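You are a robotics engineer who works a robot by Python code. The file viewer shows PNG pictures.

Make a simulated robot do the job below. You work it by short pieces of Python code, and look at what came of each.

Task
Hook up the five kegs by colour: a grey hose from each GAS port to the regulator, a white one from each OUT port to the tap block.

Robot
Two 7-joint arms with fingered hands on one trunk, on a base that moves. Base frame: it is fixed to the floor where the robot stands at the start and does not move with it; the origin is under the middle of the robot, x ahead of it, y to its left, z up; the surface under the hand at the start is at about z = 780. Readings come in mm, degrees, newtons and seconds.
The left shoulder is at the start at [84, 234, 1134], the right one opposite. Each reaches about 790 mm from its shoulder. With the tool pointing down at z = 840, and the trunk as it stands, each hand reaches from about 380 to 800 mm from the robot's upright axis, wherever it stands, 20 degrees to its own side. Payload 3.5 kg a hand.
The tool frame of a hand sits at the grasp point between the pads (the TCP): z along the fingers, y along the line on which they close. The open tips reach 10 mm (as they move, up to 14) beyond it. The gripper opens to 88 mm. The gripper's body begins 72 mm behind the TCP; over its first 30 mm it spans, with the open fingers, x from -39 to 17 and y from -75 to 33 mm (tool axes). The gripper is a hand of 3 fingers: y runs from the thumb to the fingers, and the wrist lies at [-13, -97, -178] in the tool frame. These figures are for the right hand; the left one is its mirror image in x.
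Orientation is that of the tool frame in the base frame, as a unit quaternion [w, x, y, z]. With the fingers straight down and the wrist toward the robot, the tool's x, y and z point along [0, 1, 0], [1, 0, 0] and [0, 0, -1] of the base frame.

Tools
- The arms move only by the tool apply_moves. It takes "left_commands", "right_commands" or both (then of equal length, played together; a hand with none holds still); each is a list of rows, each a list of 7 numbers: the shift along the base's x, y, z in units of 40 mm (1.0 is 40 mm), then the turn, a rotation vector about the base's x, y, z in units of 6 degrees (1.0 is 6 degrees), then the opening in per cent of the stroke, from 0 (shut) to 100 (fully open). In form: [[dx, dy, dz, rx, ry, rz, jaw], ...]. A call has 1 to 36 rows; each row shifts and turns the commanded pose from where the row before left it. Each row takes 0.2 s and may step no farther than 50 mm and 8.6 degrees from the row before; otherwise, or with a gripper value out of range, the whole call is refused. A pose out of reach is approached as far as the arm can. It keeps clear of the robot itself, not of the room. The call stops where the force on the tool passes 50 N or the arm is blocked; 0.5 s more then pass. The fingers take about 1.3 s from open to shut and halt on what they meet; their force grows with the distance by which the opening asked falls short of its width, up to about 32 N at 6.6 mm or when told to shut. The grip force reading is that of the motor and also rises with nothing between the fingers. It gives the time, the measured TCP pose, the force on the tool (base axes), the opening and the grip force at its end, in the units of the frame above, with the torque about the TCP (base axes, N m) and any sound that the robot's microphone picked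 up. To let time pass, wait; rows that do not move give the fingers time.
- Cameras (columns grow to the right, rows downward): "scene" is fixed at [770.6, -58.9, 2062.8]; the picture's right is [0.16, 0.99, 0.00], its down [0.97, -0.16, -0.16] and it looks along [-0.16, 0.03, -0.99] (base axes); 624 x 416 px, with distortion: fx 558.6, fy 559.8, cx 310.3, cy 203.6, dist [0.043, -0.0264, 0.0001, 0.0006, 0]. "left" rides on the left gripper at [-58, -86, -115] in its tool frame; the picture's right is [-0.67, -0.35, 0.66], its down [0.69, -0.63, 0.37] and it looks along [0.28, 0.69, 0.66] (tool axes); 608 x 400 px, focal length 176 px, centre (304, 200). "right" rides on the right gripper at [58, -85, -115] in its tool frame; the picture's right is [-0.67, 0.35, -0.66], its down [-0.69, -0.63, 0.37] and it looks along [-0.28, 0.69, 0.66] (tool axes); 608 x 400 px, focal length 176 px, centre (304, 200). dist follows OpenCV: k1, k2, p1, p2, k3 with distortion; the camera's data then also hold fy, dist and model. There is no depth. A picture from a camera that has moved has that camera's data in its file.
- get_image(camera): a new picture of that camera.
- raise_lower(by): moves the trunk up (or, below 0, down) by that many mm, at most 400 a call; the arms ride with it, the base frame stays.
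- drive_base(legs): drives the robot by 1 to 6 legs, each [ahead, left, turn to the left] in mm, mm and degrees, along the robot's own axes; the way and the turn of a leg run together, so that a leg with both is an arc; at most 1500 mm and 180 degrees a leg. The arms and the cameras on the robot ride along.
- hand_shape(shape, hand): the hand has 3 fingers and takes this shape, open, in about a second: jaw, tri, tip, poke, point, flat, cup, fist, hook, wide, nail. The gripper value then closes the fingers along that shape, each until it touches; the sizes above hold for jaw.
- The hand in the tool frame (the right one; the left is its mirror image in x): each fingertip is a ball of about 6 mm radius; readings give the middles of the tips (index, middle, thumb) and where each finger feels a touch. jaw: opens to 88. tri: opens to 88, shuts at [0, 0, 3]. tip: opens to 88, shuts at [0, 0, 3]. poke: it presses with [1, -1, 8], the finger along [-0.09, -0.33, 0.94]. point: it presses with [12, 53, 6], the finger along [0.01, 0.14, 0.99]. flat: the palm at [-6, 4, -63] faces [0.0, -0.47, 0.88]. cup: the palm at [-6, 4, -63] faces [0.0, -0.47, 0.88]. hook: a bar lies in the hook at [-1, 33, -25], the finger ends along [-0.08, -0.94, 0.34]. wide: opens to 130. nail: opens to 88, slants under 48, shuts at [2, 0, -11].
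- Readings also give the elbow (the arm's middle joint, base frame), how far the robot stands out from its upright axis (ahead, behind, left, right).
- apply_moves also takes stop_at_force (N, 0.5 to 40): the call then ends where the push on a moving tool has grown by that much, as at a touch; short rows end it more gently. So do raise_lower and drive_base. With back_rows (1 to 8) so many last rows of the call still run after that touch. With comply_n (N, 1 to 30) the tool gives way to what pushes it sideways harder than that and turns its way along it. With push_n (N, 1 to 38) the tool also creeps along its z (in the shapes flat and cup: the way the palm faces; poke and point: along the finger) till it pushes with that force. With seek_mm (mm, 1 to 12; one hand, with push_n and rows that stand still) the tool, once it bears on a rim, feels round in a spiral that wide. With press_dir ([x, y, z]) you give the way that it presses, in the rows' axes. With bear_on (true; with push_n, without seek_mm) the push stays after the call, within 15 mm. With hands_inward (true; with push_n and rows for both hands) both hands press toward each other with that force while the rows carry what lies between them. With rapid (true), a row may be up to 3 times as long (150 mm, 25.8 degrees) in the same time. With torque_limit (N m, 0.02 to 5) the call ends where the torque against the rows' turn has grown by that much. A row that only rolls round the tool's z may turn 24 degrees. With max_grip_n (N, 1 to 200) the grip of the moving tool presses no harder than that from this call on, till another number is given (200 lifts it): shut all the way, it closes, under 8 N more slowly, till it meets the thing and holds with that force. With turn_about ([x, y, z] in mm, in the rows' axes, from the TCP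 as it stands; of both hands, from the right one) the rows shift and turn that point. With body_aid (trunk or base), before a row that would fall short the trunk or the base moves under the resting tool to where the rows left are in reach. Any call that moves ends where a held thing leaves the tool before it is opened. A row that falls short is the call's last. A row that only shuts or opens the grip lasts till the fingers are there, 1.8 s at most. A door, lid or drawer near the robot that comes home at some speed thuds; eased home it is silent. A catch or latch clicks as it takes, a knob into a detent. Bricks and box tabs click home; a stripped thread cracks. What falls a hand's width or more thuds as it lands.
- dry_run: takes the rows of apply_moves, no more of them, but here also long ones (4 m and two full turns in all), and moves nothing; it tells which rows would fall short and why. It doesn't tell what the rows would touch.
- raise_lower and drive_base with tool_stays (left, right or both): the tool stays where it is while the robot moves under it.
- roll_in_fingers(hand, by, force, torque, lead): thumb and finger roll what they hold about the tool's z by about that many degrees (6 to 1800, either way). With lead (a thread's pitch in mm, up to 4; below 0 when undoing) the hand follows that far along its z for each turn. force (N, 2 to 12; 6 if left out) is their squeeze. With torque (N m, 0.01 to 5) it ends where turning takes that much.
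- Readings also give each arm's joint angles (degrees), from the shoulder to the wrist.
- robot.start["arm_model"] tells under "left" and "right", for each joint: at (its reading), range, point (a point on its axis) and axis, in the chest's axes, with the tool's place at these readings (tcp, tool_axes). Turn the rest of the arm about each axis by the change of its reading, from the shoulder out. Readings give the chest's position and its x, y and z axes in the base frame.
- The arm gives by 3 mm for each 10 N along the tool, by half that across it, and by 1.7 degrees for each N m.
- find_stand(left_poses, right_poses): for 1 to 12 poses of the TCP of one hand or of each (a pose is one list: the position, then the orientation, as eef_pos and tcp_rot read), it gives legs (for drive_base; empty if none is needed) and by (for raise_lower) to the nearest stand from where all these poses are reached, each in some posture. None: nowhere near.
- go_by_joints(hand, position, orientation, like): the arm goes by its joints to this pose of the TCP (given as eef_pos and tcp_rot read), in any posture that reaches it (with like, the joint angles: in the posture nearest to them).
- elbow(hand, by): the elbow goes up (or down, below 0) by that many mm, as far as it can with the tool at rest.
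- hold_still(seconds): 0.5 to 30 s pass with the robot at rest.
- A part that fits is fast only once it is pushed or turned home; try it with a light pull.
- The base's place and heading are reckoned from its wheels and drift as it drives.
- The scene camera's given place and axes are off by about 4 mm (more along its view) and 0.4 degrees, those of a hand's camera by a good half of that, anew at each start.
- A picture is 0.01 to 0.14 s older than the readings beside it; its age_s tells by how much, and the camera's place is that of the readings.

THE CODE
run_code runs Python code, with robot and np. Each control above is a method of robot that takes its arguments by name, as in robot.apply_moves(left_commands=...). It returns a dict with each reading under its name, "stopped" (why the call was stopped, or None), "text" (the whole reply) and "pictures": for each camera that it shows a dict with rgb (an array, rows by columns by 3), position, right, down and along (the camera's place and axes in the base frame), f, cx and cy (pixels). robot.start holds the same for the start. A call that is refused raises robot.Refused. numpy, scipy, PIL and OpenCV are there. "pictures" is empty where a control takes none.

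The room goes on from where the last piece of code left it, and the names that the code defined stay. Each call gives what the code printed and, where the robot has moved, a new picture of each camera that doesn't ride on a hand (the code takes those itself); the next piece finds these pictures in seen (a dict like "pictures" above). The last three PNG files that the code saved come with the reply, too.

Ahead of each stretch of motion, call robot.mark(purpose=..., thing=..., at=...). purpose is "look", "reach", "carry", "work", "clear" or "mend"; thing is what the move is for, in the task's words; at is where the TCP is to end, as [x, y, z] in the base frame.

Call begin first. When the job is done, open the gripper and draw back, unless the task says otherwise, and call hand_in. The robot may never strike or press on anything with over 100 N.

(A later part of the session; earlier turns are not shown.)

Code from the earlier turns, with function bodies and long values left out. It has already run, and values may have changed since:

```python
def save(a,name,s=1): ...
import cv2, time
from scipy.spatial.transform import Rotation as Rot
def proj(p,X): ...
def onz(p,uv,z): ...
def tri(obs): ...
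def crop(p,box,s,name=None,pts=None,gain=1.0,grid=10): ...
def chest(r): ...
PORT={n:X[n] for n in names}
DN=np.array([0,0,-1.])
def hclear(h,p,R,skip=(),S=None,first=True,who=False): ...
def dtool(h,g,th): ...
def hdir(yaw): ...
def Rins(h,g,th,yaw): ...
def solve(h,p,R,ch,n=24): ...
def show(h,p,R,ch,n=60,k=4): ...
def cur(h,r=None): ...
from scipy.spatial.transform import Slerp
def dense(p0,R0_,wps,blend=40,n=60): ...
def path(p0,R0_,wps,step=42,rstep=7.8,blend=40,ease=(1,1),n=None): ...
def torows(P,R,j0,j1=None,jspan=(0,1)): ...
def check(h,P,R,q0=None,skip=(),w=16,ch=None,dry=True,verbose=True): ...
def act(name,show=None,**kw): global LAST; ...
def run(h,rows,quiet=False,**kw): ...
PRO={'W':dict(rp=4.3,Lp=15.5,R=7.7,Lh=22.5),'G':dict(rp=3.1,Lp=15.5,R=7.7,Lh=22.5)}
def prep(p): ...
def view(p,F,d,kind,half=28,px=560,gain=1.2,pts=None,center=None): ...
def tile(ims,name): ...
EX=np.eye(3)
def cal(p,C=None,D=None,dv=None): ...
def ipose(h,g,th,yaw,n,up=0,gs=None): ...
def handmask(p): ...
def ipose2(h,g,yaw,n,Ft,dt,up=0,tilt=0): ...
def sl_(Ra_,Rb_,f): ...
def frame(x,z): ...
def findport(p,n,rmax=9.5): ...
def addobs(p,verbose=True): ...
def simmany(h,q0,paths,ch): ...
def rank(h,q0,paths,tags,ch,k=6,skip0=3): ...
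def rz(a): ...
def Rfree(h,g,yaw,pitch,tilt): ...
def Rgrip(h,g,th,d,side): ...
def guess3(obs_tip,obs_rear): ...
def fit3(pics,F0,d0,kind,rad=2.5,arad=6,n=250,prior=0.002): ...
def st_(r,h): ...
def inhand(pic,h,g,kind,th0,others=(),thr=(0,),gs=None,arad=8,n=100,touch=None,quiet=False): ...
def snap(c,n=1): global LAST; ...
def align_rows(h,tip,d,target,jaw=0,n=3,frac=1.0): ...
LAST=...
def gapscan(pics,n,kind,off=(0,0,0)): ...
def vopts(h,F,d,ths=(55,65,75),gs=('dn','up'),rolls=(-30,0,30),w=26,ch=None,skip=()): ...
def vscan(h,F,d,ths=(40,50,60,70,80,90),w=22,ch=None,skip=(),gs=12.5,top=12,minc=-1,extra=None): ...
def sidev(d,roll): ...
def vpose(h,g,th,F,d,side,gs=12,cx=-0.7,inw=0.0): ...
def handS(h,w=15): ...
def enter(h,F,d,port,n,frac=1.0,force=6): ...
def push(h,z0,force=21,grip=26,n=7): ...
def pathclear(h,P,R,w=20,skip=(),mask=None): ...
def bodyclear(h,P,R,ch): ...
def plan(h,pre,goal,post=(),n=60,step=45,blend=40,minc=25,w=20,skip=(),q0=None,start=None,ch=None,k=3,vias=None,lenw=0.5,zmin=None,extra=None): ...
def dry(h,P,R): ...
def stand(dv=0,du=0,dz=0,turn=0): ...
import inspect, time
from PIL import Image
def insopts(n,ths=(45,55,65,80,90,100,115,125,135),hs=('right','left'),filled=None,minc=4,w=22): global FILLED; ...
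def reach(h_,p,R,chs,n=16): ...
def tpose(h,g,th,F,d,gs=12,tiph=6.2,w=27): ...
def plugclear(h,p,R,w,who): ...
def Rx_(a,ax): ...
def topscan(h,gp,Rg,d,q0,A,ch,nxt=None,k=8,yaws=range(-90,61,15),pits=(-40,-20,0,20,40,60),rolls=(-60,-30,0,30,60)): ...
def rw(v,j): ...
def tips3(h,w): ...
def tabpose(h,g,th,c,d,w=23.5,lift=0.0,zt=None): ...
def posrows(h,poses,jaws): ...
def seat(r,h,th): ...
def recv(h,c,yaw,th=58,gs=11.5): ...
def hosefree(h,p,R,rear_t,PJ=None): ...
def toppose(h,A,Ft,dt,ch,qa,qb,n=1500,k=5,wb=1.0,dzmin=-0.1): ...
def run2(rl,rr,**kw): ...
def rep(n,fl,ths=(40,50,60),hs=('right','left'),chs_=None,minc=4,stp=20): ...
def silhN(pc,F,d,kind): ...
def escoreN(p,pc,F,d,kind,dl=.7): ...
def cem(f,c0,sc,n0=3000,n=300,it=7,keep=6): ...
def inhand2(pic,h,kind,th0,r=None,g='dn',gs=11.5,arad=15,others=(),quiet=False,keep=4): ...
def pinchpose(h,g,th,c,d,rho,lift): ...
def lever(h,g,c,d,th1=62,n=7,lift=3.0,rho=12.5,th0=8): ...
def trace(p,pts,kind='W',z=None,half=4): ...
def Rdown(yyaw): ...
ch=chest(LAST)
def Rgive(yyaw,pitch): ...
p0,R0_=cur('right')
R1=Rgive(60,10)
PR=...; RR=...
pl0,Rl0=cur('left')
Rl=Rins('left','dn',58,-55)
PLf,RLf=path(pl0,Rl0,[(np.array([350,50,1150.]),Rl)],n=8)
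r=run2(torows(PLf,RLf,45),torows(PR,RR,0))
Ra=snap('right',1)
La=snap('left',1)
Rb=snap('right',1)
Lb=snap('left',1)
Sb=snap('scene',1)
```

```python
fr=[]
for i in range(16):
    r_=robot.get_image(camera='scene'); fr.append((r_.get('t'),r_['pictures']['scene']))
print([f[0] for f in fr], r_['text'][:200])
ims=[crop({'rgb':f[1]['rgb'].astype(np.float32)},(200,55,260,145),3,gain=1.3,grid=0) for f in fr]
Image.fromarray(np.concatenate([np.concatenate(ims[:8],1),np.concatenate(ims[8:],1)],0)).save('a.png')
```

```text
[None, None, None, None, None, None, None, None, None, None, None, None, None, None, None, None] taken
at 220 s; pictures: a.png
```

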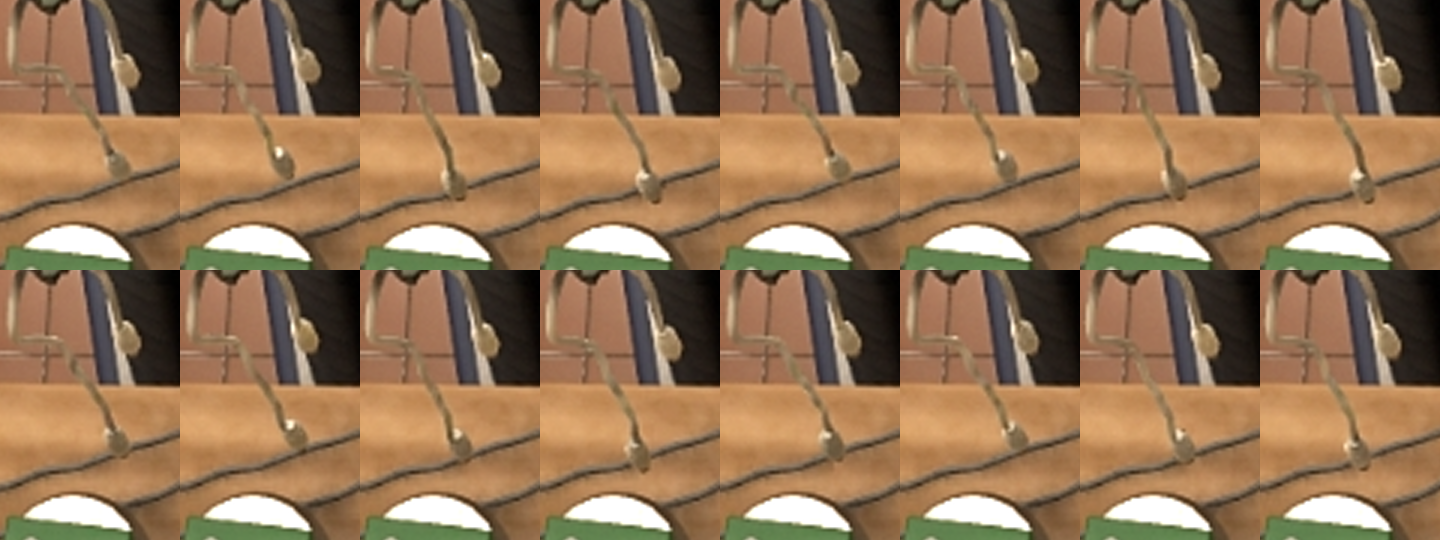

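```python
Rb=snap('right',1); Lb=snap('left',1); Sb=snap('scene',1)
tile([crop(Ra,(220,190,340,290),5),crop(Rb,(220,190,340,290),5)],'a.png')
tile([crop(Lb,(335,185,395,250),8,gain=1.3),crop(Rb,(130,260,190,310),8,gain=1.2),crop(Sb,(215,60,260,120),8,gain=1.3)],'b.png')
```

```text
at 221 s; pictures: a.png, b.png
```

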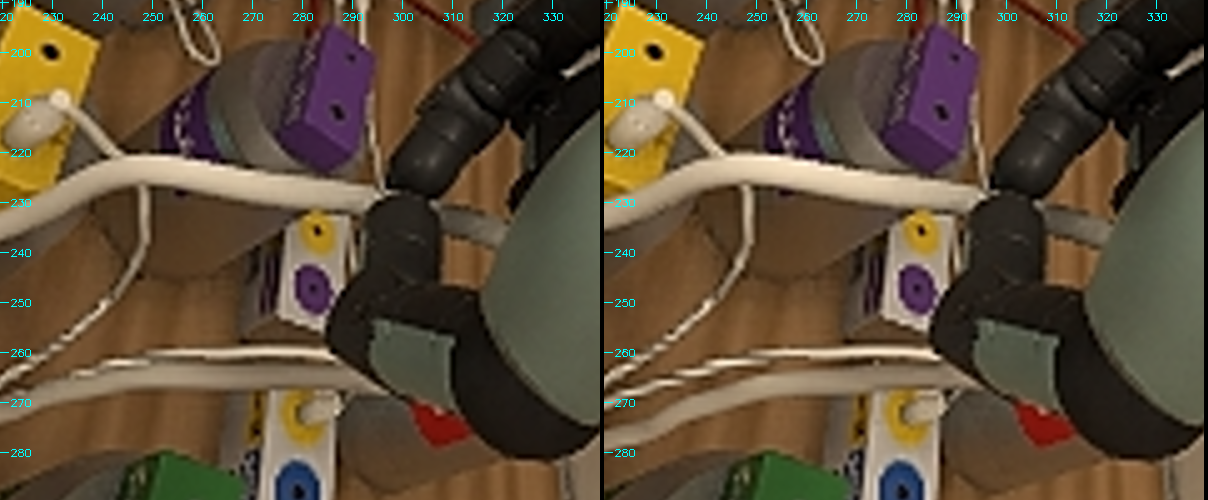

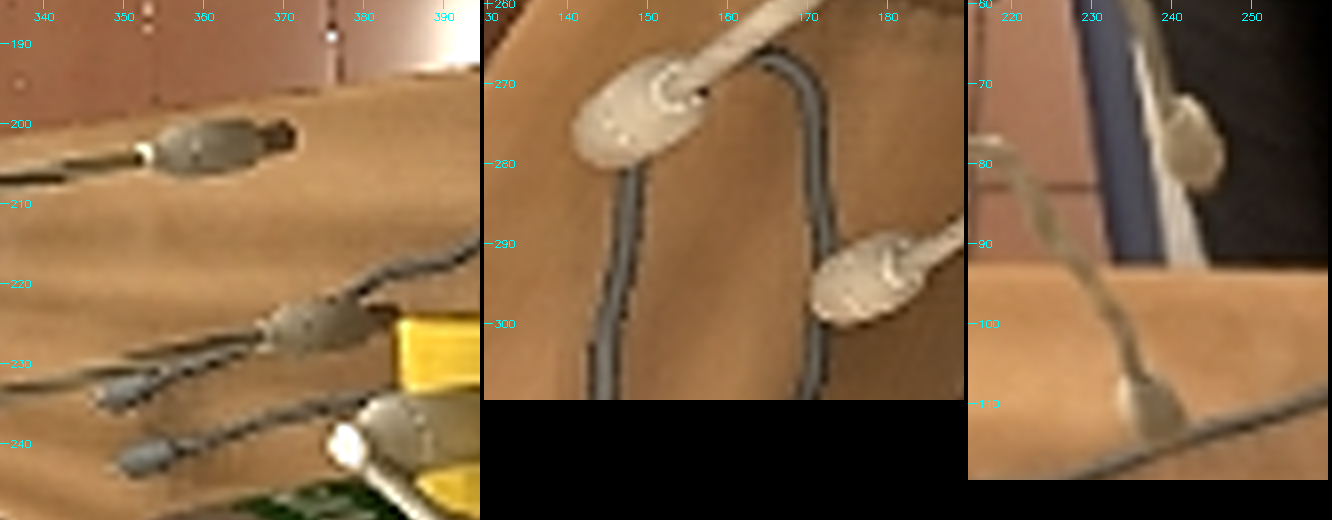

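```python
up_,e1=tri([(cal(Lb),(360.5,203)),(cal(Rb),(148.5,273.5)),(cal(Sb),(243,77.5))]); lo_,e2=tri([(cal(Lb),(374,225.5)),(cal(Rb),(177.5,294.5)),(cal(Sb),(237.5,110.5))])
pg,Rg_=cur('right'); print(up_,e1,lo_,e2,'rel',up_-pg,lo_-pg)
for pos in ((420,-60,1420),(450,0,1400),(480,0,1250)):
    o=[]
    for yy in (0,25,60,90,120,150):
        for pit in (10,45):
            s=solve('right',np.array(pos,float),Rgive(yy,pit),ch,20); o.append('%d/%d:%s'%(yy,pit,'-' if s is None else '%.0f'%s[1][0]))
    print(pos,' '.join(o))
for B in ((420,-60,1040),(450,0,1040)):
    o=[]
    for yaw in range(-180,180,20):
        p,R=recv('left',B,yaw); s=solve('left',p,R,ch,20)
        if s is not None: o.append('%d(s%.0f)'%(yaw,s[1][0]))
    print(B,' '.join(o))
```

```text
[ 290.8 -123.7  934.4] [array([0.6, 0.1]), array([ 0.9, -1. ]), array([-1.1, -0.5])] [ 344.9 -147.2  889.1] [array([0.3, 0.2]), array([ 0.1, -0. ]), array([-0.3, -0.4])] rel [ -59.3   26.7 -258.2] [  -5.2    3.2 -303.5]
(420, -60, 1420) 0/10:27 0/45:21 25/10:30 25/45:19 60/10:19 60/45:30 90/10:30 90/45:30 120/10:30 120/45:30 150/10:- 150/45:-
(450, 0, 1400) 0/10:30 0/45:29 25/10:30 25/45:25 60/10:30 60/45:30 90/10:30 90/45:30 120/10:28 120/45:30 150/10:- 150/45:-
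(480, 0, 1250) 0/10:30 0/45:21 25/10:30 25/45:17 60/10:30 60/45:29 90/10:30 90/45:30 120/10:30 120/45:30 150/10:- 150/45:-
(420, -60, 1040) -120(s29) -100(s30) -80(s30) -60(s30) -40(s30) -20(s30) 0(s26) 20(s26) 40(s30) 60(s30) 80(s30) 100(s25) 120(s17) 140(s7)
(450, 0, 1040) -120(s27) -100(s30) -80(s30) -60(s30) -40(s30) -20(s30) 0(s26) 20(s23) 40(s25) 60(s30) 80(s29) 100(s25) 120(s25) 140(s20) 160(s16)
at 221 s; pictures: none, as the robot has not moved
```

```python
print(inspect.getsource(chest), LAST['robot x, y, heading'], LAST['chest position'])
def insrep(h_,n,th=58,yaws=range(-180,180,10),stands=((0,0,0,0),),minc=6,mins=10):
    S=handS(h_,24); ok=[(y,hclear(h_,*ipose(h_,'dn',th,y,n,gs=12),S=S,first=False,skip=(n,))) for y in yaws]; ok=[(y,c) for y,c in ok if c>=minc]
    for st__ in stands:
        ch_=stand(*st__); o=[]
        for y,c in ok:
            s=solve(h_,*ipose(h_,'dn',th,y,n,gs=12),ch_,14)
            if s is not None and s[1][0]>=mins: o.append('%d(c%.0f s%.0f)'%(y,c,s[1][0]))
        print(st__,' '.join(o))
insrep('left','Tb',stands=[(dv,du,dz,tu) for dv,du,tu in ((0,0,0),(0,30,-20),(-150,30,-10),(-300,30,-10)) for dz in (40,-30,-100)])
```

```text
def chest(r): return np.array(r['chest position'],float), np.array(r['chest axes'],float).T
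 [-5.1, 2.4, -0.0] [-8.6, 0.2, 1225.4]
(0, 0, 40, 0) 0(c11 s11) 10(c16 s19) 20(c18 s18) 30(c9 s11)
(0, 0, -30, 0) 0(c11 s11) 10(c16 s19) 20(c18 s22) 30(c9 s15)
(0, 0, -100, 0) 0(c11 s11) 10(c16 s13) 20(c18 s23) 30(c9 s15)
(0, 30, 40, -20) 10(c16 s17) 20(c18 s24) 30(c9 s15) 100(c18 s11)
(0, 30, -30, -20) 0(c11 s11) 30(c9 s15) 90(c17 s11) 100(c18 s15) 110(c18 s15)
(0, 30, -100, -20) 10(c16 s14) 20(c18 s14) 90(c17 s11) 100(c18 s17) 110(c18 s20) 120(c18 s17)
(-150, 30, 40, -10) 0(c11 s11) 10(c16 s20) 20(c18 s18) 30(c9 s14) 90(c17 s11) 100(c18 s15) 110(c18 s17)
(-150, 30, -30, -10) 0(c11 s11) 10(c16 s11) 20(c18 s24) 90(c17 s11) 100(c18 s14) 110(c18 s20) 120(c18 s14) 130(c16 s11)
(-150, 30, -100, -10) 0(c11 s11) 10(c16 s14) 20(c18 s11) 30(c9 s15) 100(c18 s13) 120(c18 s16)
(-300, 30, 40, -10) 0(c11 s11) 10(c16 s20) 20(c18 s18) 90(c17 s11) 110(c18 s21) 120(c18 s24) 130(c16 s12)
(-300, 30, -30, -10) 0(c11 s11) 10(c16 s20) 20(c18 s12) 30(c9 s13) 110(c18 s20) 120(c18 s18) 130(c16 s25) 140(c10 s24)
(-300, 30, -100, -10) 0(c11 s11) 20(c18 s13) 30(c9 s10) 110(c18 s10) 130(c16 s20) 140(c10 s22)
at 221 s; pictures: none, as the robot has not moved
```

```python
def smooth(p0,R0_,wps,n=None,blend=80,step=46,rstep=8.0):
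    PP,RR=dense(p0,R0_,wps,blend)
    ds=np.maximum(np.linalg.norm(np.diff(PP,axis=0),axis=1)/step,np.degrees((RR[1:]*RR[:-1].inv()).magnitude())/rstep)+1e-9; s=np.r_[0,np.cumsum(ds)]; S=s[-1]
    ramp=(1-np.cos(np.pi*(np.arange(10)+.5)/10))/2; ramp=np.convolve(np.ones(5)/5,np.ones(5)/5).cumsum()[:9]
    m=max(1,int(np.ceil(S))) if n is None else max(1,n-8); v=np.convolve(np.ones(m),np.convolve(np.ones(5),np.ones(5))); t=np.r_[0,np.cumsum(v)]/v.sum()*S; t[-1]=S
    P=np.stack([np.interp(t,s,PP[:,k]) for k in range(3)],1); return P,Slerp(s,RR)(np.clip(t,0,S)).as_matrix()
pg,Rg_=cur('right'); DZ=-80
Rgv=Rgive(12,10); top=PORT['Tb']+[3,3,0]; top[2]=1000+11+303-DZ
PR,RR=smooth(pg,Rg_,[(pg+[20,5,180],sl_(Rg_,Rgv,.2)),(top,Rgv)],blend=150); check('right',PR,RR); print(PR.round())
ch2=stand(0,0,104+DZ); show('right',top+[0,0,DZ],Rgv,ch2,k=2); show('right',top+[0,0,DZ-175],Rgv,ch2,k=2)
yl=18; pl_,Rl=recv('left',[*PORT['Tb'][:2],1000],yl); pre=pl_-65*hdir(yl)+[0,0,15]; ipl,Ril=ipose('left','dn',58,yl,'Tb',gs=12)
show('left',ipl,Ril,ch2); show('left',pre,Rl,ch2); print(LAST['left_joint angles'])
PLf,RLf=plan('left',[],[(pre,Rl)],post=[(pl_,Rl),(ipl,Ril)],start=(cur('left')[0]+[0,0,DZ],cur('left')[1]),ch=ch2,n=80,minc=30,k=4)
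```

```text
rows 17 hand clear (204.9, 'plugyO', [5.0, 32.0, -17.0]) at 0 | sim err 0 margin 8 arm clear 107@16 minJ6 47 end [127.  46. -91.  53. 126. -80.  47.] elbow [ 277. -298. 1435.]
  dry: every row is in reach
[[ 350. -150. 1193.]
 [ 350. -150. 1194.]
 [ 351. -150. 1200.]
 [ 352. -150. 1210.]
 [ 354. -149. 1228.]
 [ 357. -149. 1254.]
 [ 361. -148. 1287.]
 [ 384. -146. 1317.]
 [ 414. -143. 1347.]
 [ 451. -140. 1369.]
 [ 491. -136. 1382.]
 [ 530. -134. 1386.]
 [ 563. -131. 1389.]
 [ 589. -129. 1391.]
 [ 607. -128. 1393.]
 [ 618. -127. 1393.]
 [ 623. -127. 1394.]
 [ 625. -126. 1394.]]
   [124.  51. -70.  63. 114. -94.  58.] score 30 elbow [ 314. -324. 1326.]
   [ 113.   45.  -45.   62.  103. -109.   63.] score 30 elbow [ 341. -311. 1286.]
   [  77.   29.  -14.   89.   77. -123.   67.] score 30 elbow [ 363. -301. 1087.]
   [ 113.   60.  -84.   91. -122.   69. -147.] score 25 elbow [ 314. -380. 1277.]
   [ 101.    7. -111.   54.   69.  -26.   26.] score 22 elbow [ 364.  144. 1137.]
   [ 104.    6. -117.   54. -120.   22. -162.] score 10 elbow [ 362.  134. 1148.]
   [  80.    7.  -70.   54. -150.   48.  161.] score 8 elbow [ 353.  171. 1051.]
   [ 67.  -3. -39.  53.  39. -59. -12.] score -7 elbow [317. 149. 993.]
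   [120.  20. -98.  79.  84. -47.  32.] score 30 elbow [ 356.  177. 1264.]
   [ 140.   11. -128.   79.  -90.   19. -159.] score 13 elbow [ 299.  113. 1333.]
   [  96.   16.  -64.   79. -151.   76.  162.] score 10 elbow [ 376.  192. 1148.]
   [  71.  -14.  -18.   78.   42. -104.   -0.] score 9 elbow [ 307.   98. 1014.]
[123.9, 68.1, -111.8, 120.6, -26.9, 49.9, 43.5]
  cand 26 score 14 rows 19 margin 19/31 arm 40 viol -22 dq 12 j6 2 err 0 [118, 21, -95, 79, 83, -50, 32]
  cand 30 score 14 rows 19 margin 20/26 arm 43 viol -35 dq 13 j6 0 err 0 [130, 17, -113, 79, 90, -33, 33]
  cand 52 score 14 rows 19 margin 17/31 arm 41 viol -3 dq 13 j6 5 err 0 [119, 21, -97, 79, 84, -49, 32]
  cand 65 score 14 rows 19 margin 19/28 arm 43 viol -51 dq 14 j6 2 err 0 [130, 18, -111, 79, 89, -35, 33]
at 221 s; pictures: scene
```

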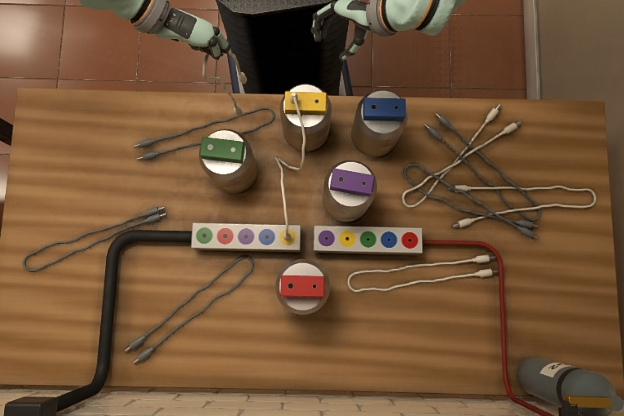

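```python
robot.mark(purpose='carry',thing='white hose, hanging over the blue port of the tap block',at=[float(v) for v in top+[0,0,DZ]])
r=run('right',torows(PR,RR,0),quiet=True); st_(r,'right')
r=act('raise_lower',by=DZ); st_(r,'right'); print(r['chest position'],r['left_eef_pos'])
PLf,RLf=plan('left',[],[(pre,Rl)],post=[(pl_,Rl),(ipl,Ril)],n=80,minc=30,k=1)
if dry('left',*plan.full):
    robot.mark(purpose='reach',thing='hanging plug of the white hose',at=[float(v) for v in pl_])
    r=run('left',torows(PLf,RLf,45))
Ra=snap('right',1); La=snap('left',1); Sa=snap('scene',1)
crop(La,(0,0,608,400),2,'a.png',grid=50); crop(Ra,(0,100,400,400),3,'b.png',grid=50)
```

```text
t 224.9 None pos [626.0, -124.9, 1391.2] F [-0.5, 1.1, -1.1] w 0.0 gf 12.1 touch None 
t 226.6 None pos [625.0, -124.9, 1313.4] F [-1.3, -0.7, -0.5] w 0.0 gf 11.7 touch None 
[18.5, 0.7, 1144.3] [347.1, 53.2, 1072.7]
  cand 46 score 14 rows 20 margin 18/32 arm 39 viol -11 dq 13 j6 1 err 0 [117, 21, -93, 79, 83, -52, 32]
  dry: every row is in reach
left t 232.0 stopped None pos [560.0, -153.3, 1026.3] F [0.0, 1.0, -0.6] T [0.04, 0.01, 0.01] w 39.6 gf 0.1 
   q [115.4, 20.4, -92.1, 79.0, 81.7, -52.0, 31.7] elbow [362.7, 180.9, 1248.2]
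   left joints allow a turn about the tool's z of : [60.0, -80.0]
at 233 s; pictures: scene, a.png, b.png
```

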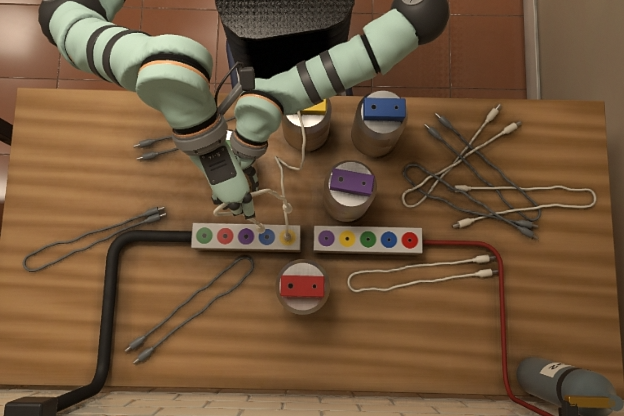

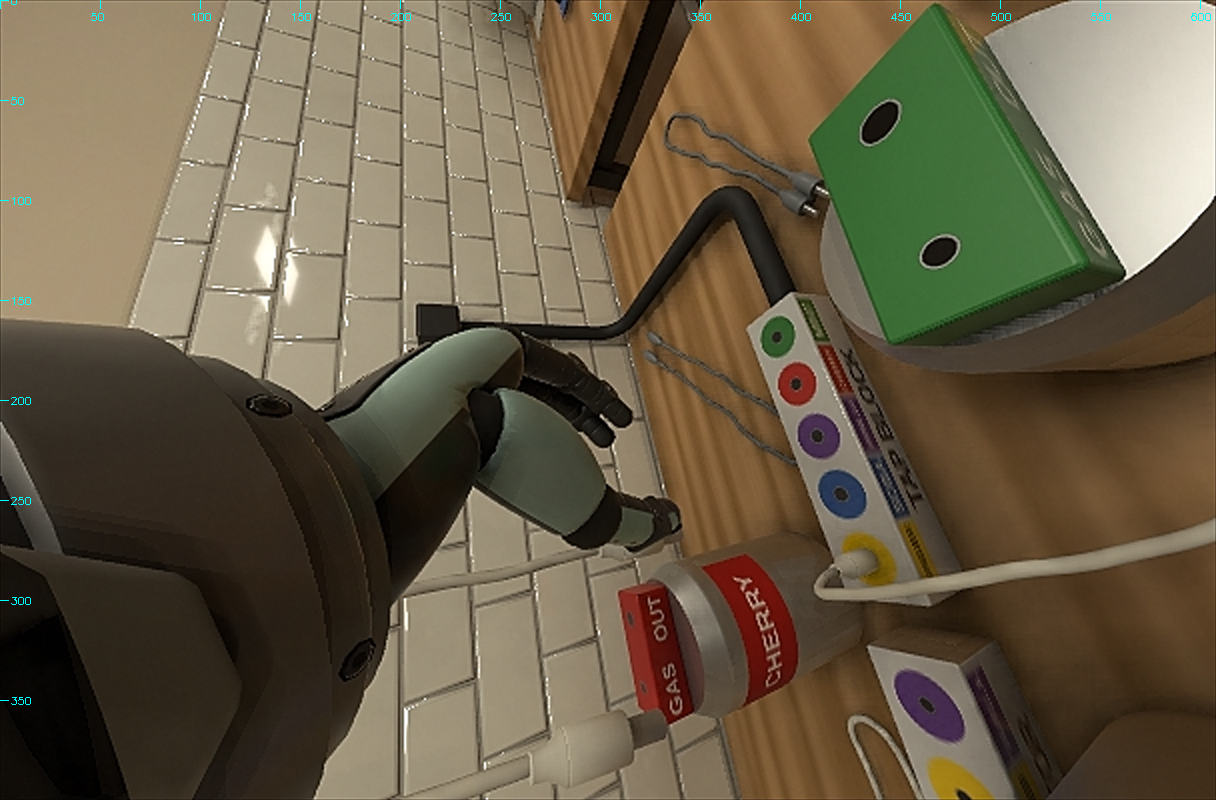

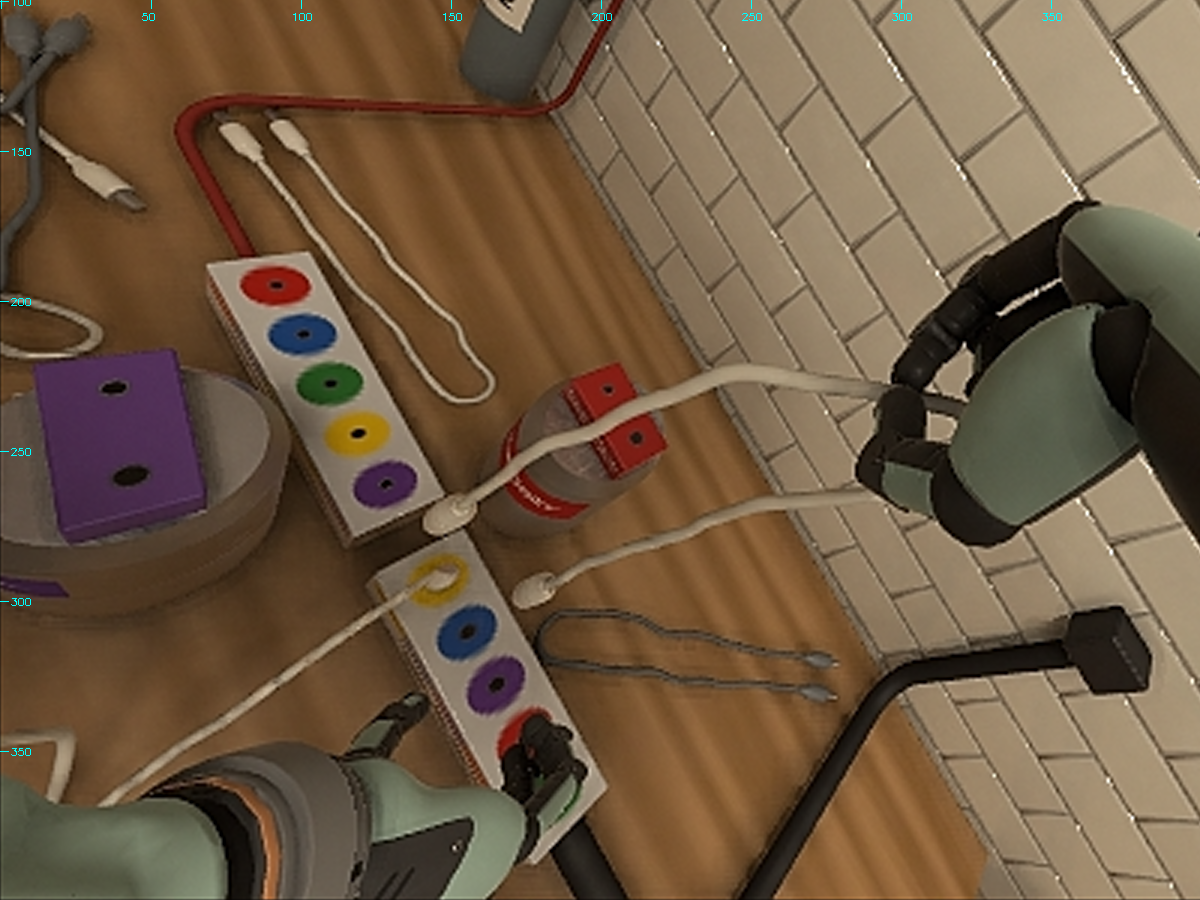

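```python
r=act('hold_still',seconds=6)
fr=[snap('right',1) for i in range(6)]; La=snap('left',1); Sa=snap('scene',1)
tile([crop(f,(163,282,193,312),7,gain=1.2) for f in fr],'a.png')
tile([crop(La,(280,235,360,305),8,gain=1.4),crop(Sa,(235,195,300,250),10,gain=1.2)],'b.png')
```

```text
at 243 s; pictures: scene, a.png, b.png
```

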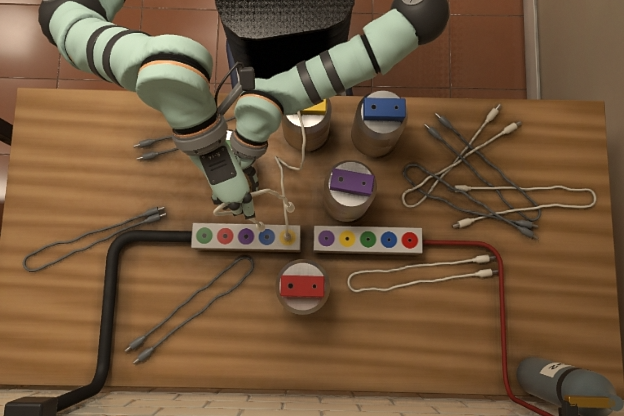

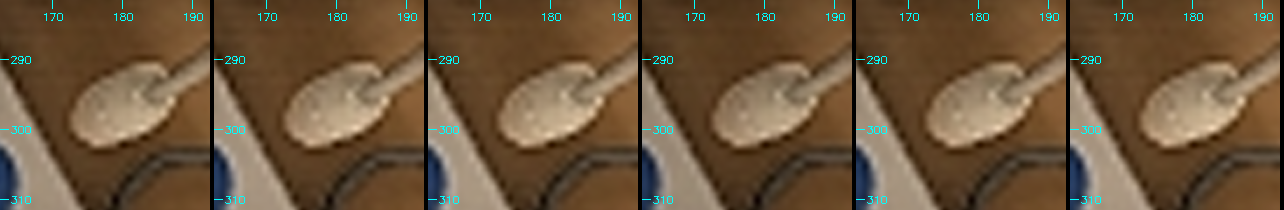

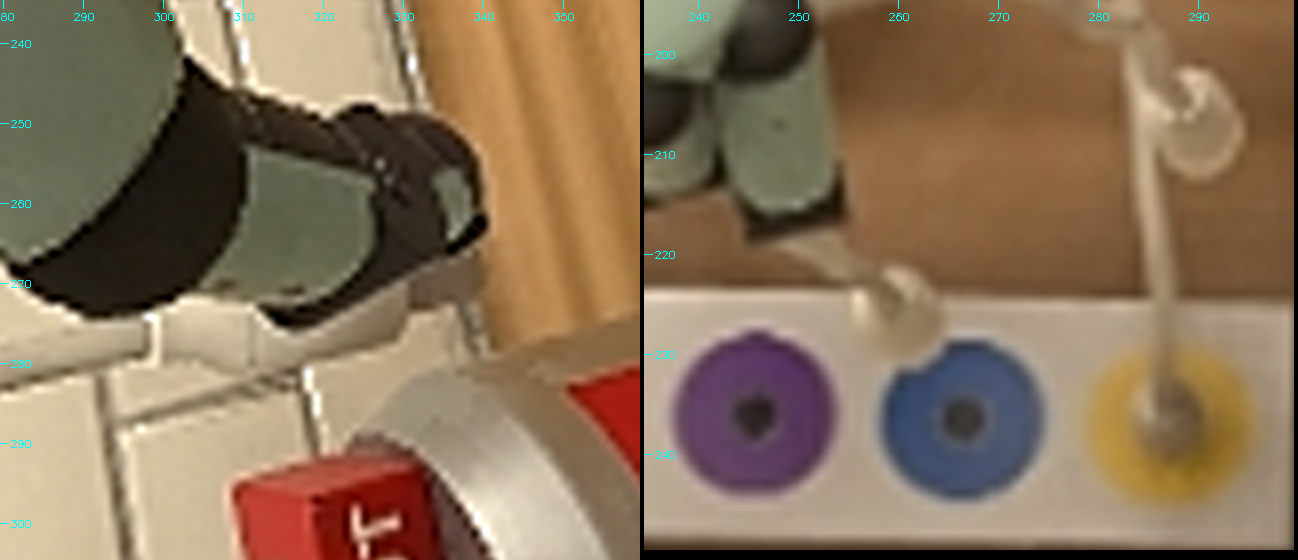

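```python
def outline(pc,F,d,kind,n=48):
    """points (s,a,b) on the plug's outline as seen from pc, with image normals"""
    m=PRO[kind]; a=np.cross(d,EX[np.argmin(np.abs(d))]); a/=np.linalg.norm(a); b=np.cross(d,a); ang=np.arange(72)*np.pi/36
    secs=[[(s,m['rp']) for s in np.linspace(0,m['Lp'],12)],[(-s,m['R']) for s in np.linspace(0,m['Lh'],16)]+[(-m['Lh']-s,m['R']-s*.55) for s in np.linspace(1,7,6)],[(-m['Lh']-s,3.8) for s in np.linspace(7,13,5)]]
    T=[np.array([(s,r*np.cos(t),r*np.sin(t)) for s,r in sec for t in ang]) for sec in secs]; B=np.array([d,a,b]); U=[proj(pc,F+t@B) for t in T]
    allu=np.concatenate(U); o=allu.min(0)-2; K=400/(allu.max(0)+2-o).max(); M=np.zeros((402,402),np.uint8)
    for u in U: cv2.fillConvexPoly(M,cv2.convexHull(((u-o)*K).round().astype(np.int32)),1)
    c=max(cv2.findContours(M,cv2.RETR_EXTERNAL,cv2.CHAIN_APPROX_NONE)[0],key=len)[:,0].astype(float); idx=np.linspace(0,len(c),n,endpoint=False).astype(int); allT=np.concatenate(T)
    t=c[(idx+6)%len(c)]-c[(idx-6)%len(c)]; nn=np.c_[t[:,1],-t[:,0]]; nn/=np.linalg.norm(nn,axis=1,keepdims=True); j=np.argmin(np.linalg.norm(((allu-o)*K)[None]-c[idx][:,None],axis=2),1)
    keep=allT[j,0]>-m['Lh']-12
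    return (allT[j]@B)[keep],nn[keep]
def oscore(p,pc,O,nn,F,Rm=None,dl=.7):
    X=F[:,None]+(O[None] if Rm is None else np.einsum('nij,kj->nki',Rm,O)); uv=proj(pc,X.reshape(-1,3)).reshape(len(F),-1,2); lab=prep(p).astype(np.float32)
    rm=lambda im,u:cv2.remap(im,u[...,0].astype(np.float32),u[...,1].astype(np.float32),cv2.INTER_LINEAR,borderMode=cv2.BORDER_REPLICATE)
    g=np.linalg.norm(rm(lab,uv+dl*nn)-rm(lab,uv-dl*nn),axis=2); g=g/(g+15)
    if 'mask' in p:
        if 'maskd' not in p: p['maskd']=cv2.dilate(p['mask'].astype(np.uint8),np.ones((3,3),np.uint8),iterations=2).astype(np.float32)
        g=np.where(rm(p['maskd'],uv)<0.5,g,0.2)
    return g.mean(1)
def hang(pics,F0,kind,rad=(5,5,6),tilt=0,wts=None,d0=None,show_=True,name='a.png',half=24):
    pcs=[cal(p) for p in pics]; wts=wts or [1]*len(pics); d=DN.astype(float) if d0 is None else d0; F=np.array(F0,float); sc=np.array(list(rad)+([tilt]*2 if tilt else []),float)
    for it in range(2):
        Os=[outline(pc,F,d,kind) for pc in pcs]; a=np.cross(d,EX[np.argmin(np.abs(d))]); a/=np.linalg.norm(a); ab=np.array([a,np.cross(d,a)])
        def f(X,dl):
            Rm=Rot.from_rotvec(np.radians(X[:,3:]@ab)).as_matrix() if tilt else None; Fs=F+X[:,:3]+((Rm@d-d)*11 if tilt else 0)
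            return -sum(w*oscore(p,pc,O,nn,Fs,Rm,dl) for w,p,pc,(O,nn) in zip(wts,pics,pcs,Os))+0.003*((X/sc)**2).sum(1)
        s,x=cem(f,np.zeros(len(sc)),sc*(1 if it==0 else .3),n0=3000 if it==0 else 500,keep=4 if it==0 else 2); d1=Rot.from_rotvec(np.radians(x[3:]@ab)).apply(d) if tilt else d; F=F+x[:3]+(d1-d)*11; d=d1
    ims=[]; each=[]
    for p,pc in zip(pics,pcs):
        O,nn=outline(pc,F,d,kind); each.append(round(float(oscore(p,pc,O,nn,F[None])[0]),2))
        if show_:
            uv=proj(pc,F+O); c=uv.mean(0); hf=int(max(12,np.ptp(uv,axis=0).max()*.8)); s_=max(1,420//(2*hf)); box=(int(c[0])-hf,int(c[1])-hf,int(c[0])+hf,int(c[1])+hf); im=crop(p,box,s_,gain=1.25)
            for u,v in uv: cv2.circle(im,(int(round((u-box[0])*s_+(s_-1)/2)),int(round((v-box[1])*s_+(s_-1)/2))),1,(255,0,0),-1)
            ims.append(im)
    if show_ and name: tile(ims,name)
    hang.ims=ims; hang.each=each; print('front',F.round(1),'d',d.round(2).tolist(),'scores',each); return F,d
Ra=fr[-1]; handmask(La)
c0,e=tri([(cal(Sa),(260,226.3)),(cal(Ra),(179.3,296.8)),(cal(La),(320,274.5))]); print(c0,e)
Fh,dh=hang([Sa,Ra,La],c0-[0,0,11],'W')
```

```text
[ 621.4 -127.8 1004.3] [array([ 0.5, -0. ]), array([-0.1, -0.1]), array([-0.4, -1.1])]
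front [ 622.4 -128.9  993.9] d [0.0, 0.0, -1.0] scores [0.28, 0.46, 0.24]
at 243 s; pictures: a.png
```

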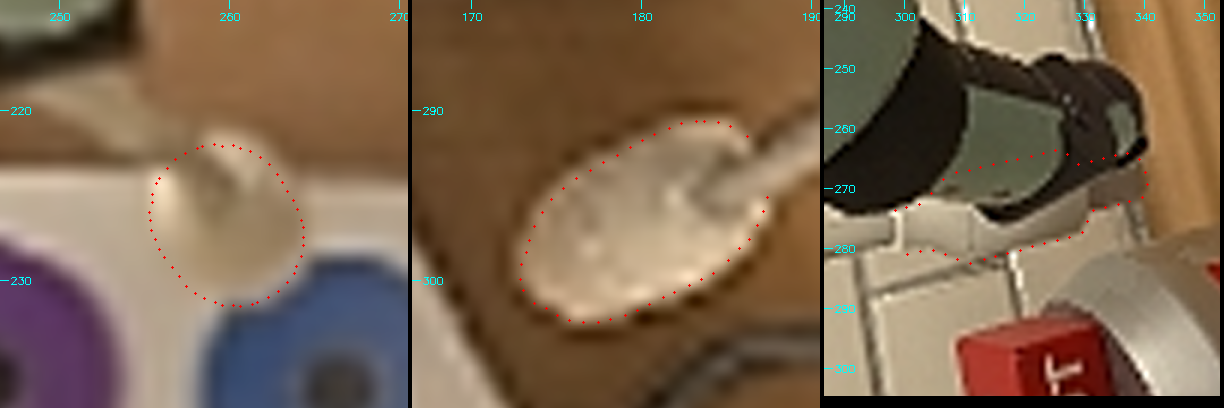

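```python
h='left'; pl_,Rl=recv(h,Fh,yl)
P,R=path(*cur(h),[(pl_-25*hdir(yl),Rl),(pl_,Rl)],n=6)
r=run(h,torows(P,R,34),quiet=True); st_(r,h); print(pl_,r['left_fingertips'])
La=snap('left',2); Ra=snap('right',2); Sa=snap('scene',1); handmask(La); handmask(Ra)
Fh2,dh=hang([La,Ra],Fh,'W',rad=(3,3,3))
def intool(h,F,d,gs=11.5):
    p0,R0_=cur(h); c=R0_.T@(F-gs*d-p0); dt=R0_.T@d; s=1 if h=='right' else -1; th=np.degrees(np.arctan2(dt[2],dt[0]*s)); e=np.array([-s*np.sin(np.radians(th)),0,np.cos(np.radians(th))]); v=c-[0,0,3]
    print('plug in tool: along %.1f out %.1f y %.1f theta %.1f'%(gs+v@dt,v@e,v[1],th)); return gs+v@dt,v@e,v[1]
intool(h,Fh2,dh)
```

```text
t 244.8 None pos [619.7, -130.3, 1006.3] F [0.8, 0.0, 0.1] w 30.5 gf 0.0 touch None 
[ 620.2 -129.7 1007.5] [[-5.3, 20.9, 3.5], [9.3, 20.6, 2.6], [0.0, -23.5, 2.6]]
front [ 622.8 -129.2  995. ] d [0.0, 0.0, -1.0] scores [0.26, 0.27]
plug in tool: along 8.8 out 1.7 y -0.1 theta 58.3
at 245 s; pictures: scene, a.png
```

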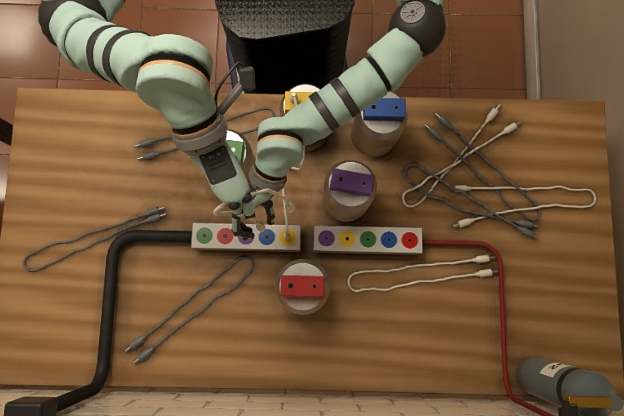

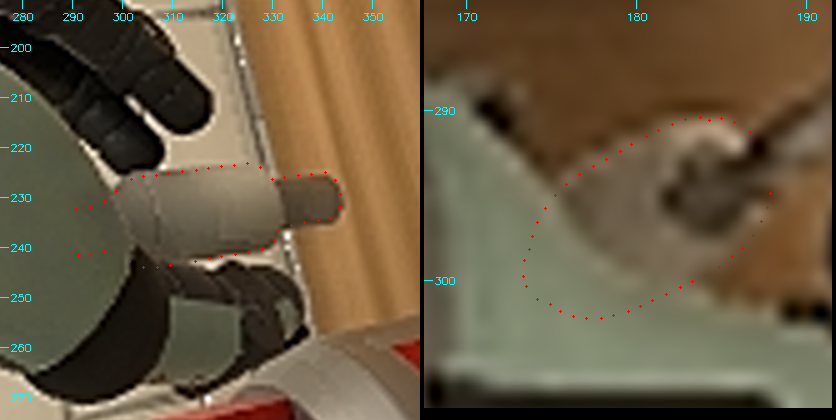

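```python
r=run(h,[rw(1.0*hdir(yl)+[0,0,3],34),rw([0,0,0],34),rw([0,0,0],0)],max_grip_n=7,quiet=True); st_(r,h); print(r['left_fingertips']); seat(r,h,58)
La=snap('left',1); Fw,dw,Ft,dt=inhand2(La,h,'W',58,arad=12,keep=3); tile([view(La,Fw,dw,'W',half=36,px=500)],'a.png')
```

```text
t 247.5 None pos [620.7, -127.9, 1010.6] F [0.1, 0.5, 0.0] w 11.4 gf 6.9 touch [[-4.3, 8.4, 3.1], [7.0, 5.7, 1.9], [-1.6, -5.7, 1.4]] 
[[-5.0, 12.5, 3.8], [9.7, 9.5, 3.5], [-0.2, -11.0, 1.3]]
t 247.5 gf 6.9 w 11.4 centre [-1.2  1.3] ridges -6.3 0.9 tips y [ 12.5   9.5 -11. ]
in hand: along 12.0 out -2.9 y 1.3 theta 65.2 side 1.3 score 0.260 | tip [ 623.3 -129.   980.4] tilt 7.2 (0.15s)
at 247 s; pictures: scene, a.png
```

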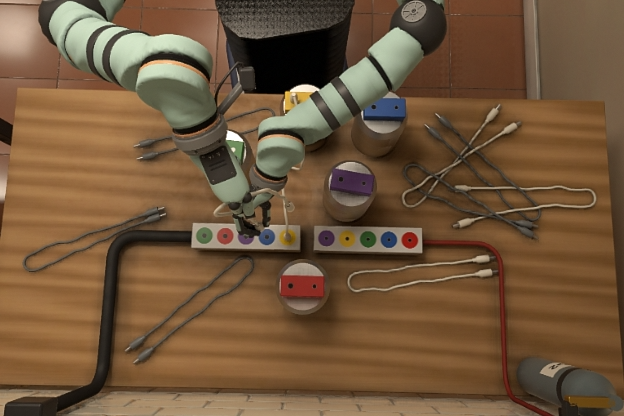

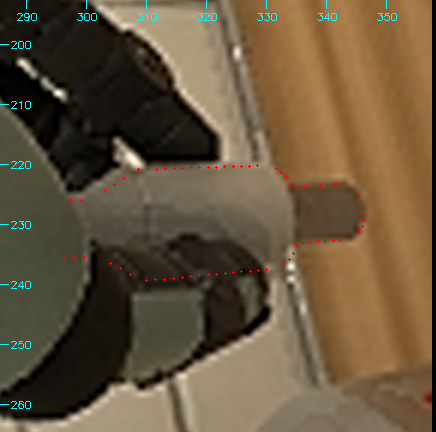

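```python
ip,Ri=ipose2(h,'dn',yl,'Tb',Ft,sl_(np.eye(3),np.eye(3),0)@(dt+dtool(h,'dn',58))/np.linalg.norm(dt+dtool(h,'dn',58)),up=29)
PLf,RLf=path(*cur('left'),[(ip,Ri)],n=7); pg,Rg_=cur('right'); PR,RR=path(pg,Rg_,[(pg+[0,0,ip[2]-cur('left')[0][2]-30],Rg_)],n=7)
robot.mark(purpose='carry',thing='plug of the white hose to the blue port of the tap block',at=[float(v) for v in ip])
r=run2(torows(PLf,RLf,0),torows(PR,RR,0)); st_(r,h); print(r['left_joint angles'],r['left_elbow']); seat(r,h,60)
La=snap('left',1); Fw,dw,Ft,dt=inhand2(La,h,'W',62,arad=12,keep=3); fp=findport(La,'Tb'); print(fp,PORT['Tb'])
Ra=snap('right',1); Sa=snap('scene',1)
tile([view(La,Fw,dw,'W',half=45,px=540,pts=PORT['Tb'],center=Fw+12*dw),view(Ra,Fw,dw,'W',half=45,px=540,pts=PORT['Tb'])],'a.png')
```

```text
t 250.0 None pos [621.0, -126.9, 874.6] F [-0.1, -0.1, 0.0] w 11.4 gf 6.7 touch [[-3.9, 8.7, 3.9], [7.1, 6.2, 1.8], [-1.5, -6.2, 1.5]] 
[96.8, 11.8, -95.1, 56.9, 76.0, -36.6, 12.9] [366.6, 170.8, 1132.4]
t 250.0 gf 6.7 w 11.4 centre [-0.6  1.2] ridges -5.9 1.0 tips y [ 12.5   8.4 -11. ]
in hand: along 12.2 out -3.0 y 1.5 theta 61.7 side -0.7 score 0.258 | tip [ 619.9 -128.2  844.3] tilt 1.3 (0.16s)
None [ 621.6 -129.5  829.9]
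at 250 s; pictures: scene, a.png
```

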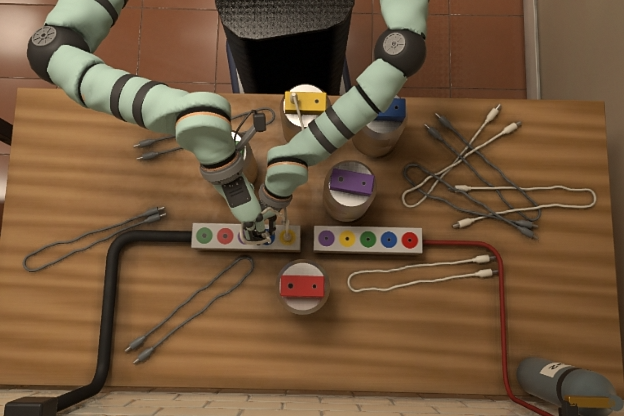

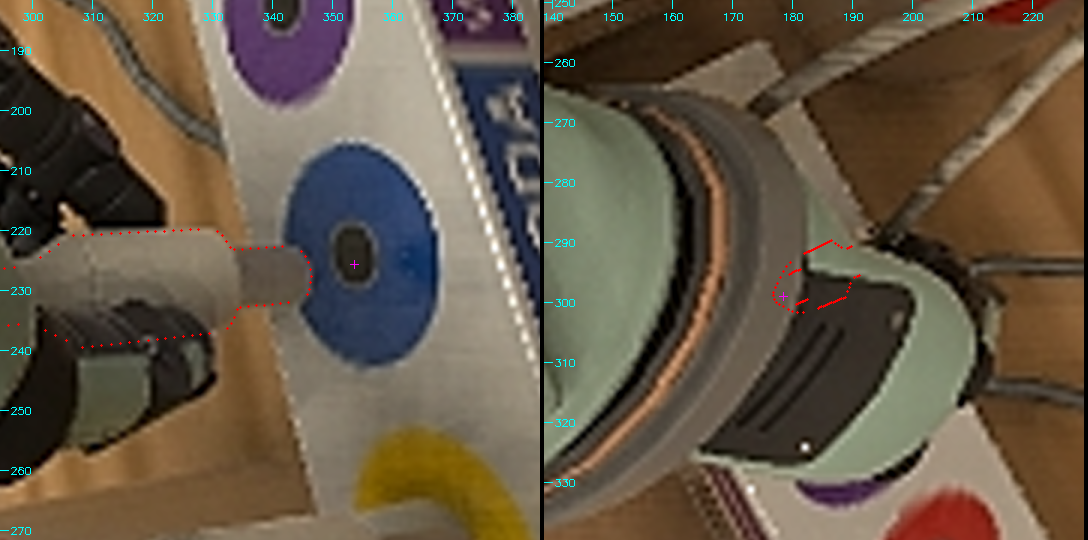

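```python
def rectify(p,c,half=24,res=.1):
    g=np.arange(-half,half,res); gx,gy=np.meshgrid(g,g); uv=proj(cal(p),np.stack([c[0]+gx.ravel(),c[1]+gy.ravel(),np.full(gx.size,c[2])],1)).reshape(len(g),len(g),2).astype(np.float32)
    return cv2.remap(np.clip(p['rgb']*1.3,0,255).astype(np.uint8),uv[...,0],uv[...,1],cv2.INTER_CUBIC)
def port2(p,n,rad=4,radii=None,quiet=False):
    pc=cal(p); lab=prep(p).astype(np.float32); big=n[0]=='T' or n[1]=='O'; radii=radii or ([5.2 if big else 4.0]+([18.3] if n[0].isupper() else [])); a=np.arange(48)*np.pi/24; u=np.c_[np.cos(a),np.sin(a),0*a]
    rm=lambda q:cv2.remap(lab,q[...,0].astype(np.float32),q[...,1].astype(np.float32),cv2.INTER_LINEAR,borderMode=cv2.BORDER_REPLICATE)
    def f(X,dl):
        C=PORT[n]+np.c_[X[:,:2],0*X[:,0]]; s=0
        for k,r_ in enumerate(radii):
            rr=(r_+X[:,2+k])[:,None,None]; A_,B_=[proj(pc,(C[:,None]+(rr+o)*u).reshape(-1,3)).reshape(len(X),-1,2) for o in (-dl*1.2,dl*1.2)]
            g=np.linalg.norm(rm(A_)-rm(B_),axis=2); s=s+(g/(g+15)).mean(1)
        return -s/len(radii)+.004*((X[:,2:]/.7)**2).sum(1)
    s,x=cem(f,np.zeros(2+len(radii)),np.array([rad,rad]+[.6]*len(radii)),n0=1500,n=150,keep=2); c=PORT[n]+[x[0],x[1],0]
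    if not quiet: print('port',n,'off',x[:2].round(1),'radii',(np.array(radii)+x[2:]).round(1),'score %.2f'%-s)
    port2.score=-s; return c
pt=port2(La,'Tb'); im=rectify(La,pt); 
for r_ in (52,183): cv2.circle(im,(240,240),r_,(255,0,0),1)
save(im,'a.png'); print(onz(cal(La),(353.4,223.8),829.9),pt,Fw+15.5*dw)
```

```text
port Tb off [-0.9 -1.4] radii [ 5. 18.] score 0.46
[ 620.9 -131.   829.9] [ 620.7 -130.8  829.9] [ 619.9 -128.2  844.3]
at 250 s; pictures: a.png
```

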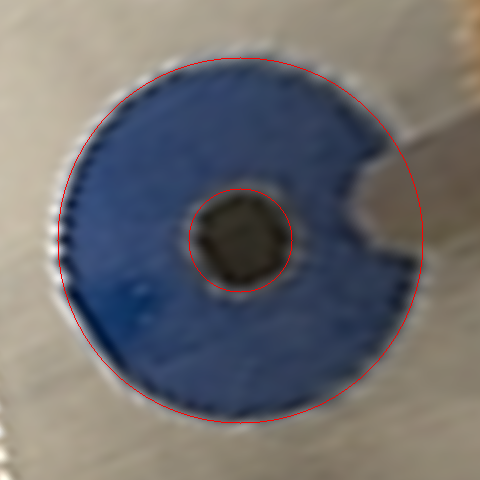

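```python
z0,dep=enter(h,Fw,dw,pt,'Tb'); print(LAST['left_joint angles'])
La=snap('left',1); crop(La,(290,185,380,270),6,'a.png')
```

```text
t 252.5 None pos [622.2, -131.2, 847.0] F [-0.6, 0.9, 2.7] w 10.5 gf 6.9 touch [[-3.9, 7.4, 3.2], [4.2, 4.8, 0.0], [0.7, -6.7, 1.9]] 
depth 13.4
[93.5, 9.2, -95.2, 52.6, 73.5, -33.1, 11.4]
at 253 s; pictures: scene, a.png
```

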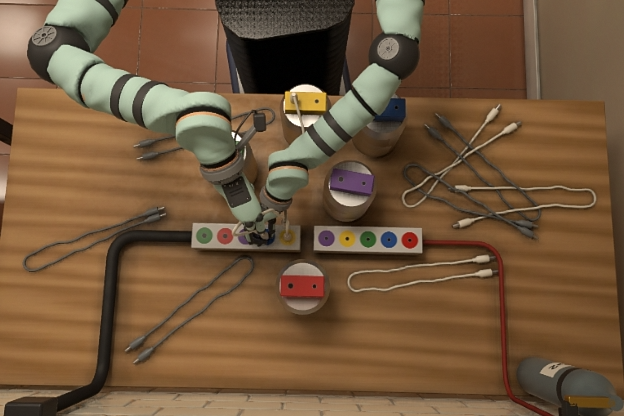

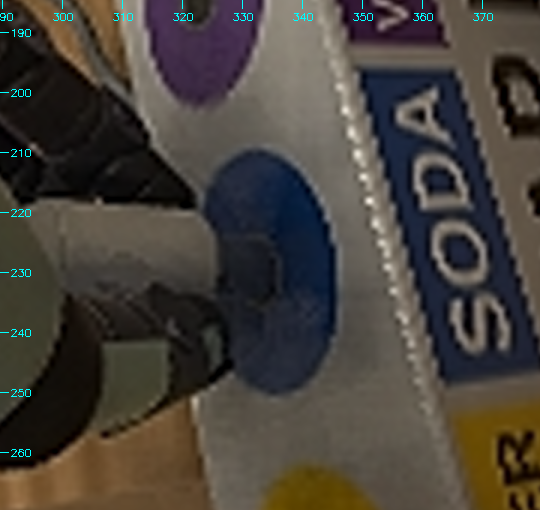

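```python
La=snap('left',4); pt=port2(La,'Tb',radii=[18.0]); handmask(La)
Fq,dq=hang([La],pt+[0,0,12],'W',rad=(1.5,1.5,6),tilt=6,show_=False)
uv=proj(cal(La),pt+5*np.c_[np.cos(np.arange(12)*np.pi/6),np.sin(np.arange(12)*np.pi/6),np.zeros(12)])
tile([crop(La,(295,205,350,255),12,gain=2.0),crop(La,(295,205,350,255),12,gain=2.0,pts=np.r_[uv,proj(cal(La),Fq+outline(cal(La),Fq,dq,'W')[0])])],'a.png'); print(pt, Fq+15.5*dq, LAST['left_fingertips'])
```

```text
port Tb off [-1.6 -1.4] radii [17.7] score 0.40
front [ 619.7 -131.8  833.6] d [0.08, 0.02, -1.0] scores [0.19]
[ 619.9 -130.8  829.9] [ 621.  -131.5  818.1] [[-4.7, 11.0, 3.9], [9.2, 7.4, 2.5], [2.4, -10.0, 2.5]]
at 253 s; pictures: a.png
```

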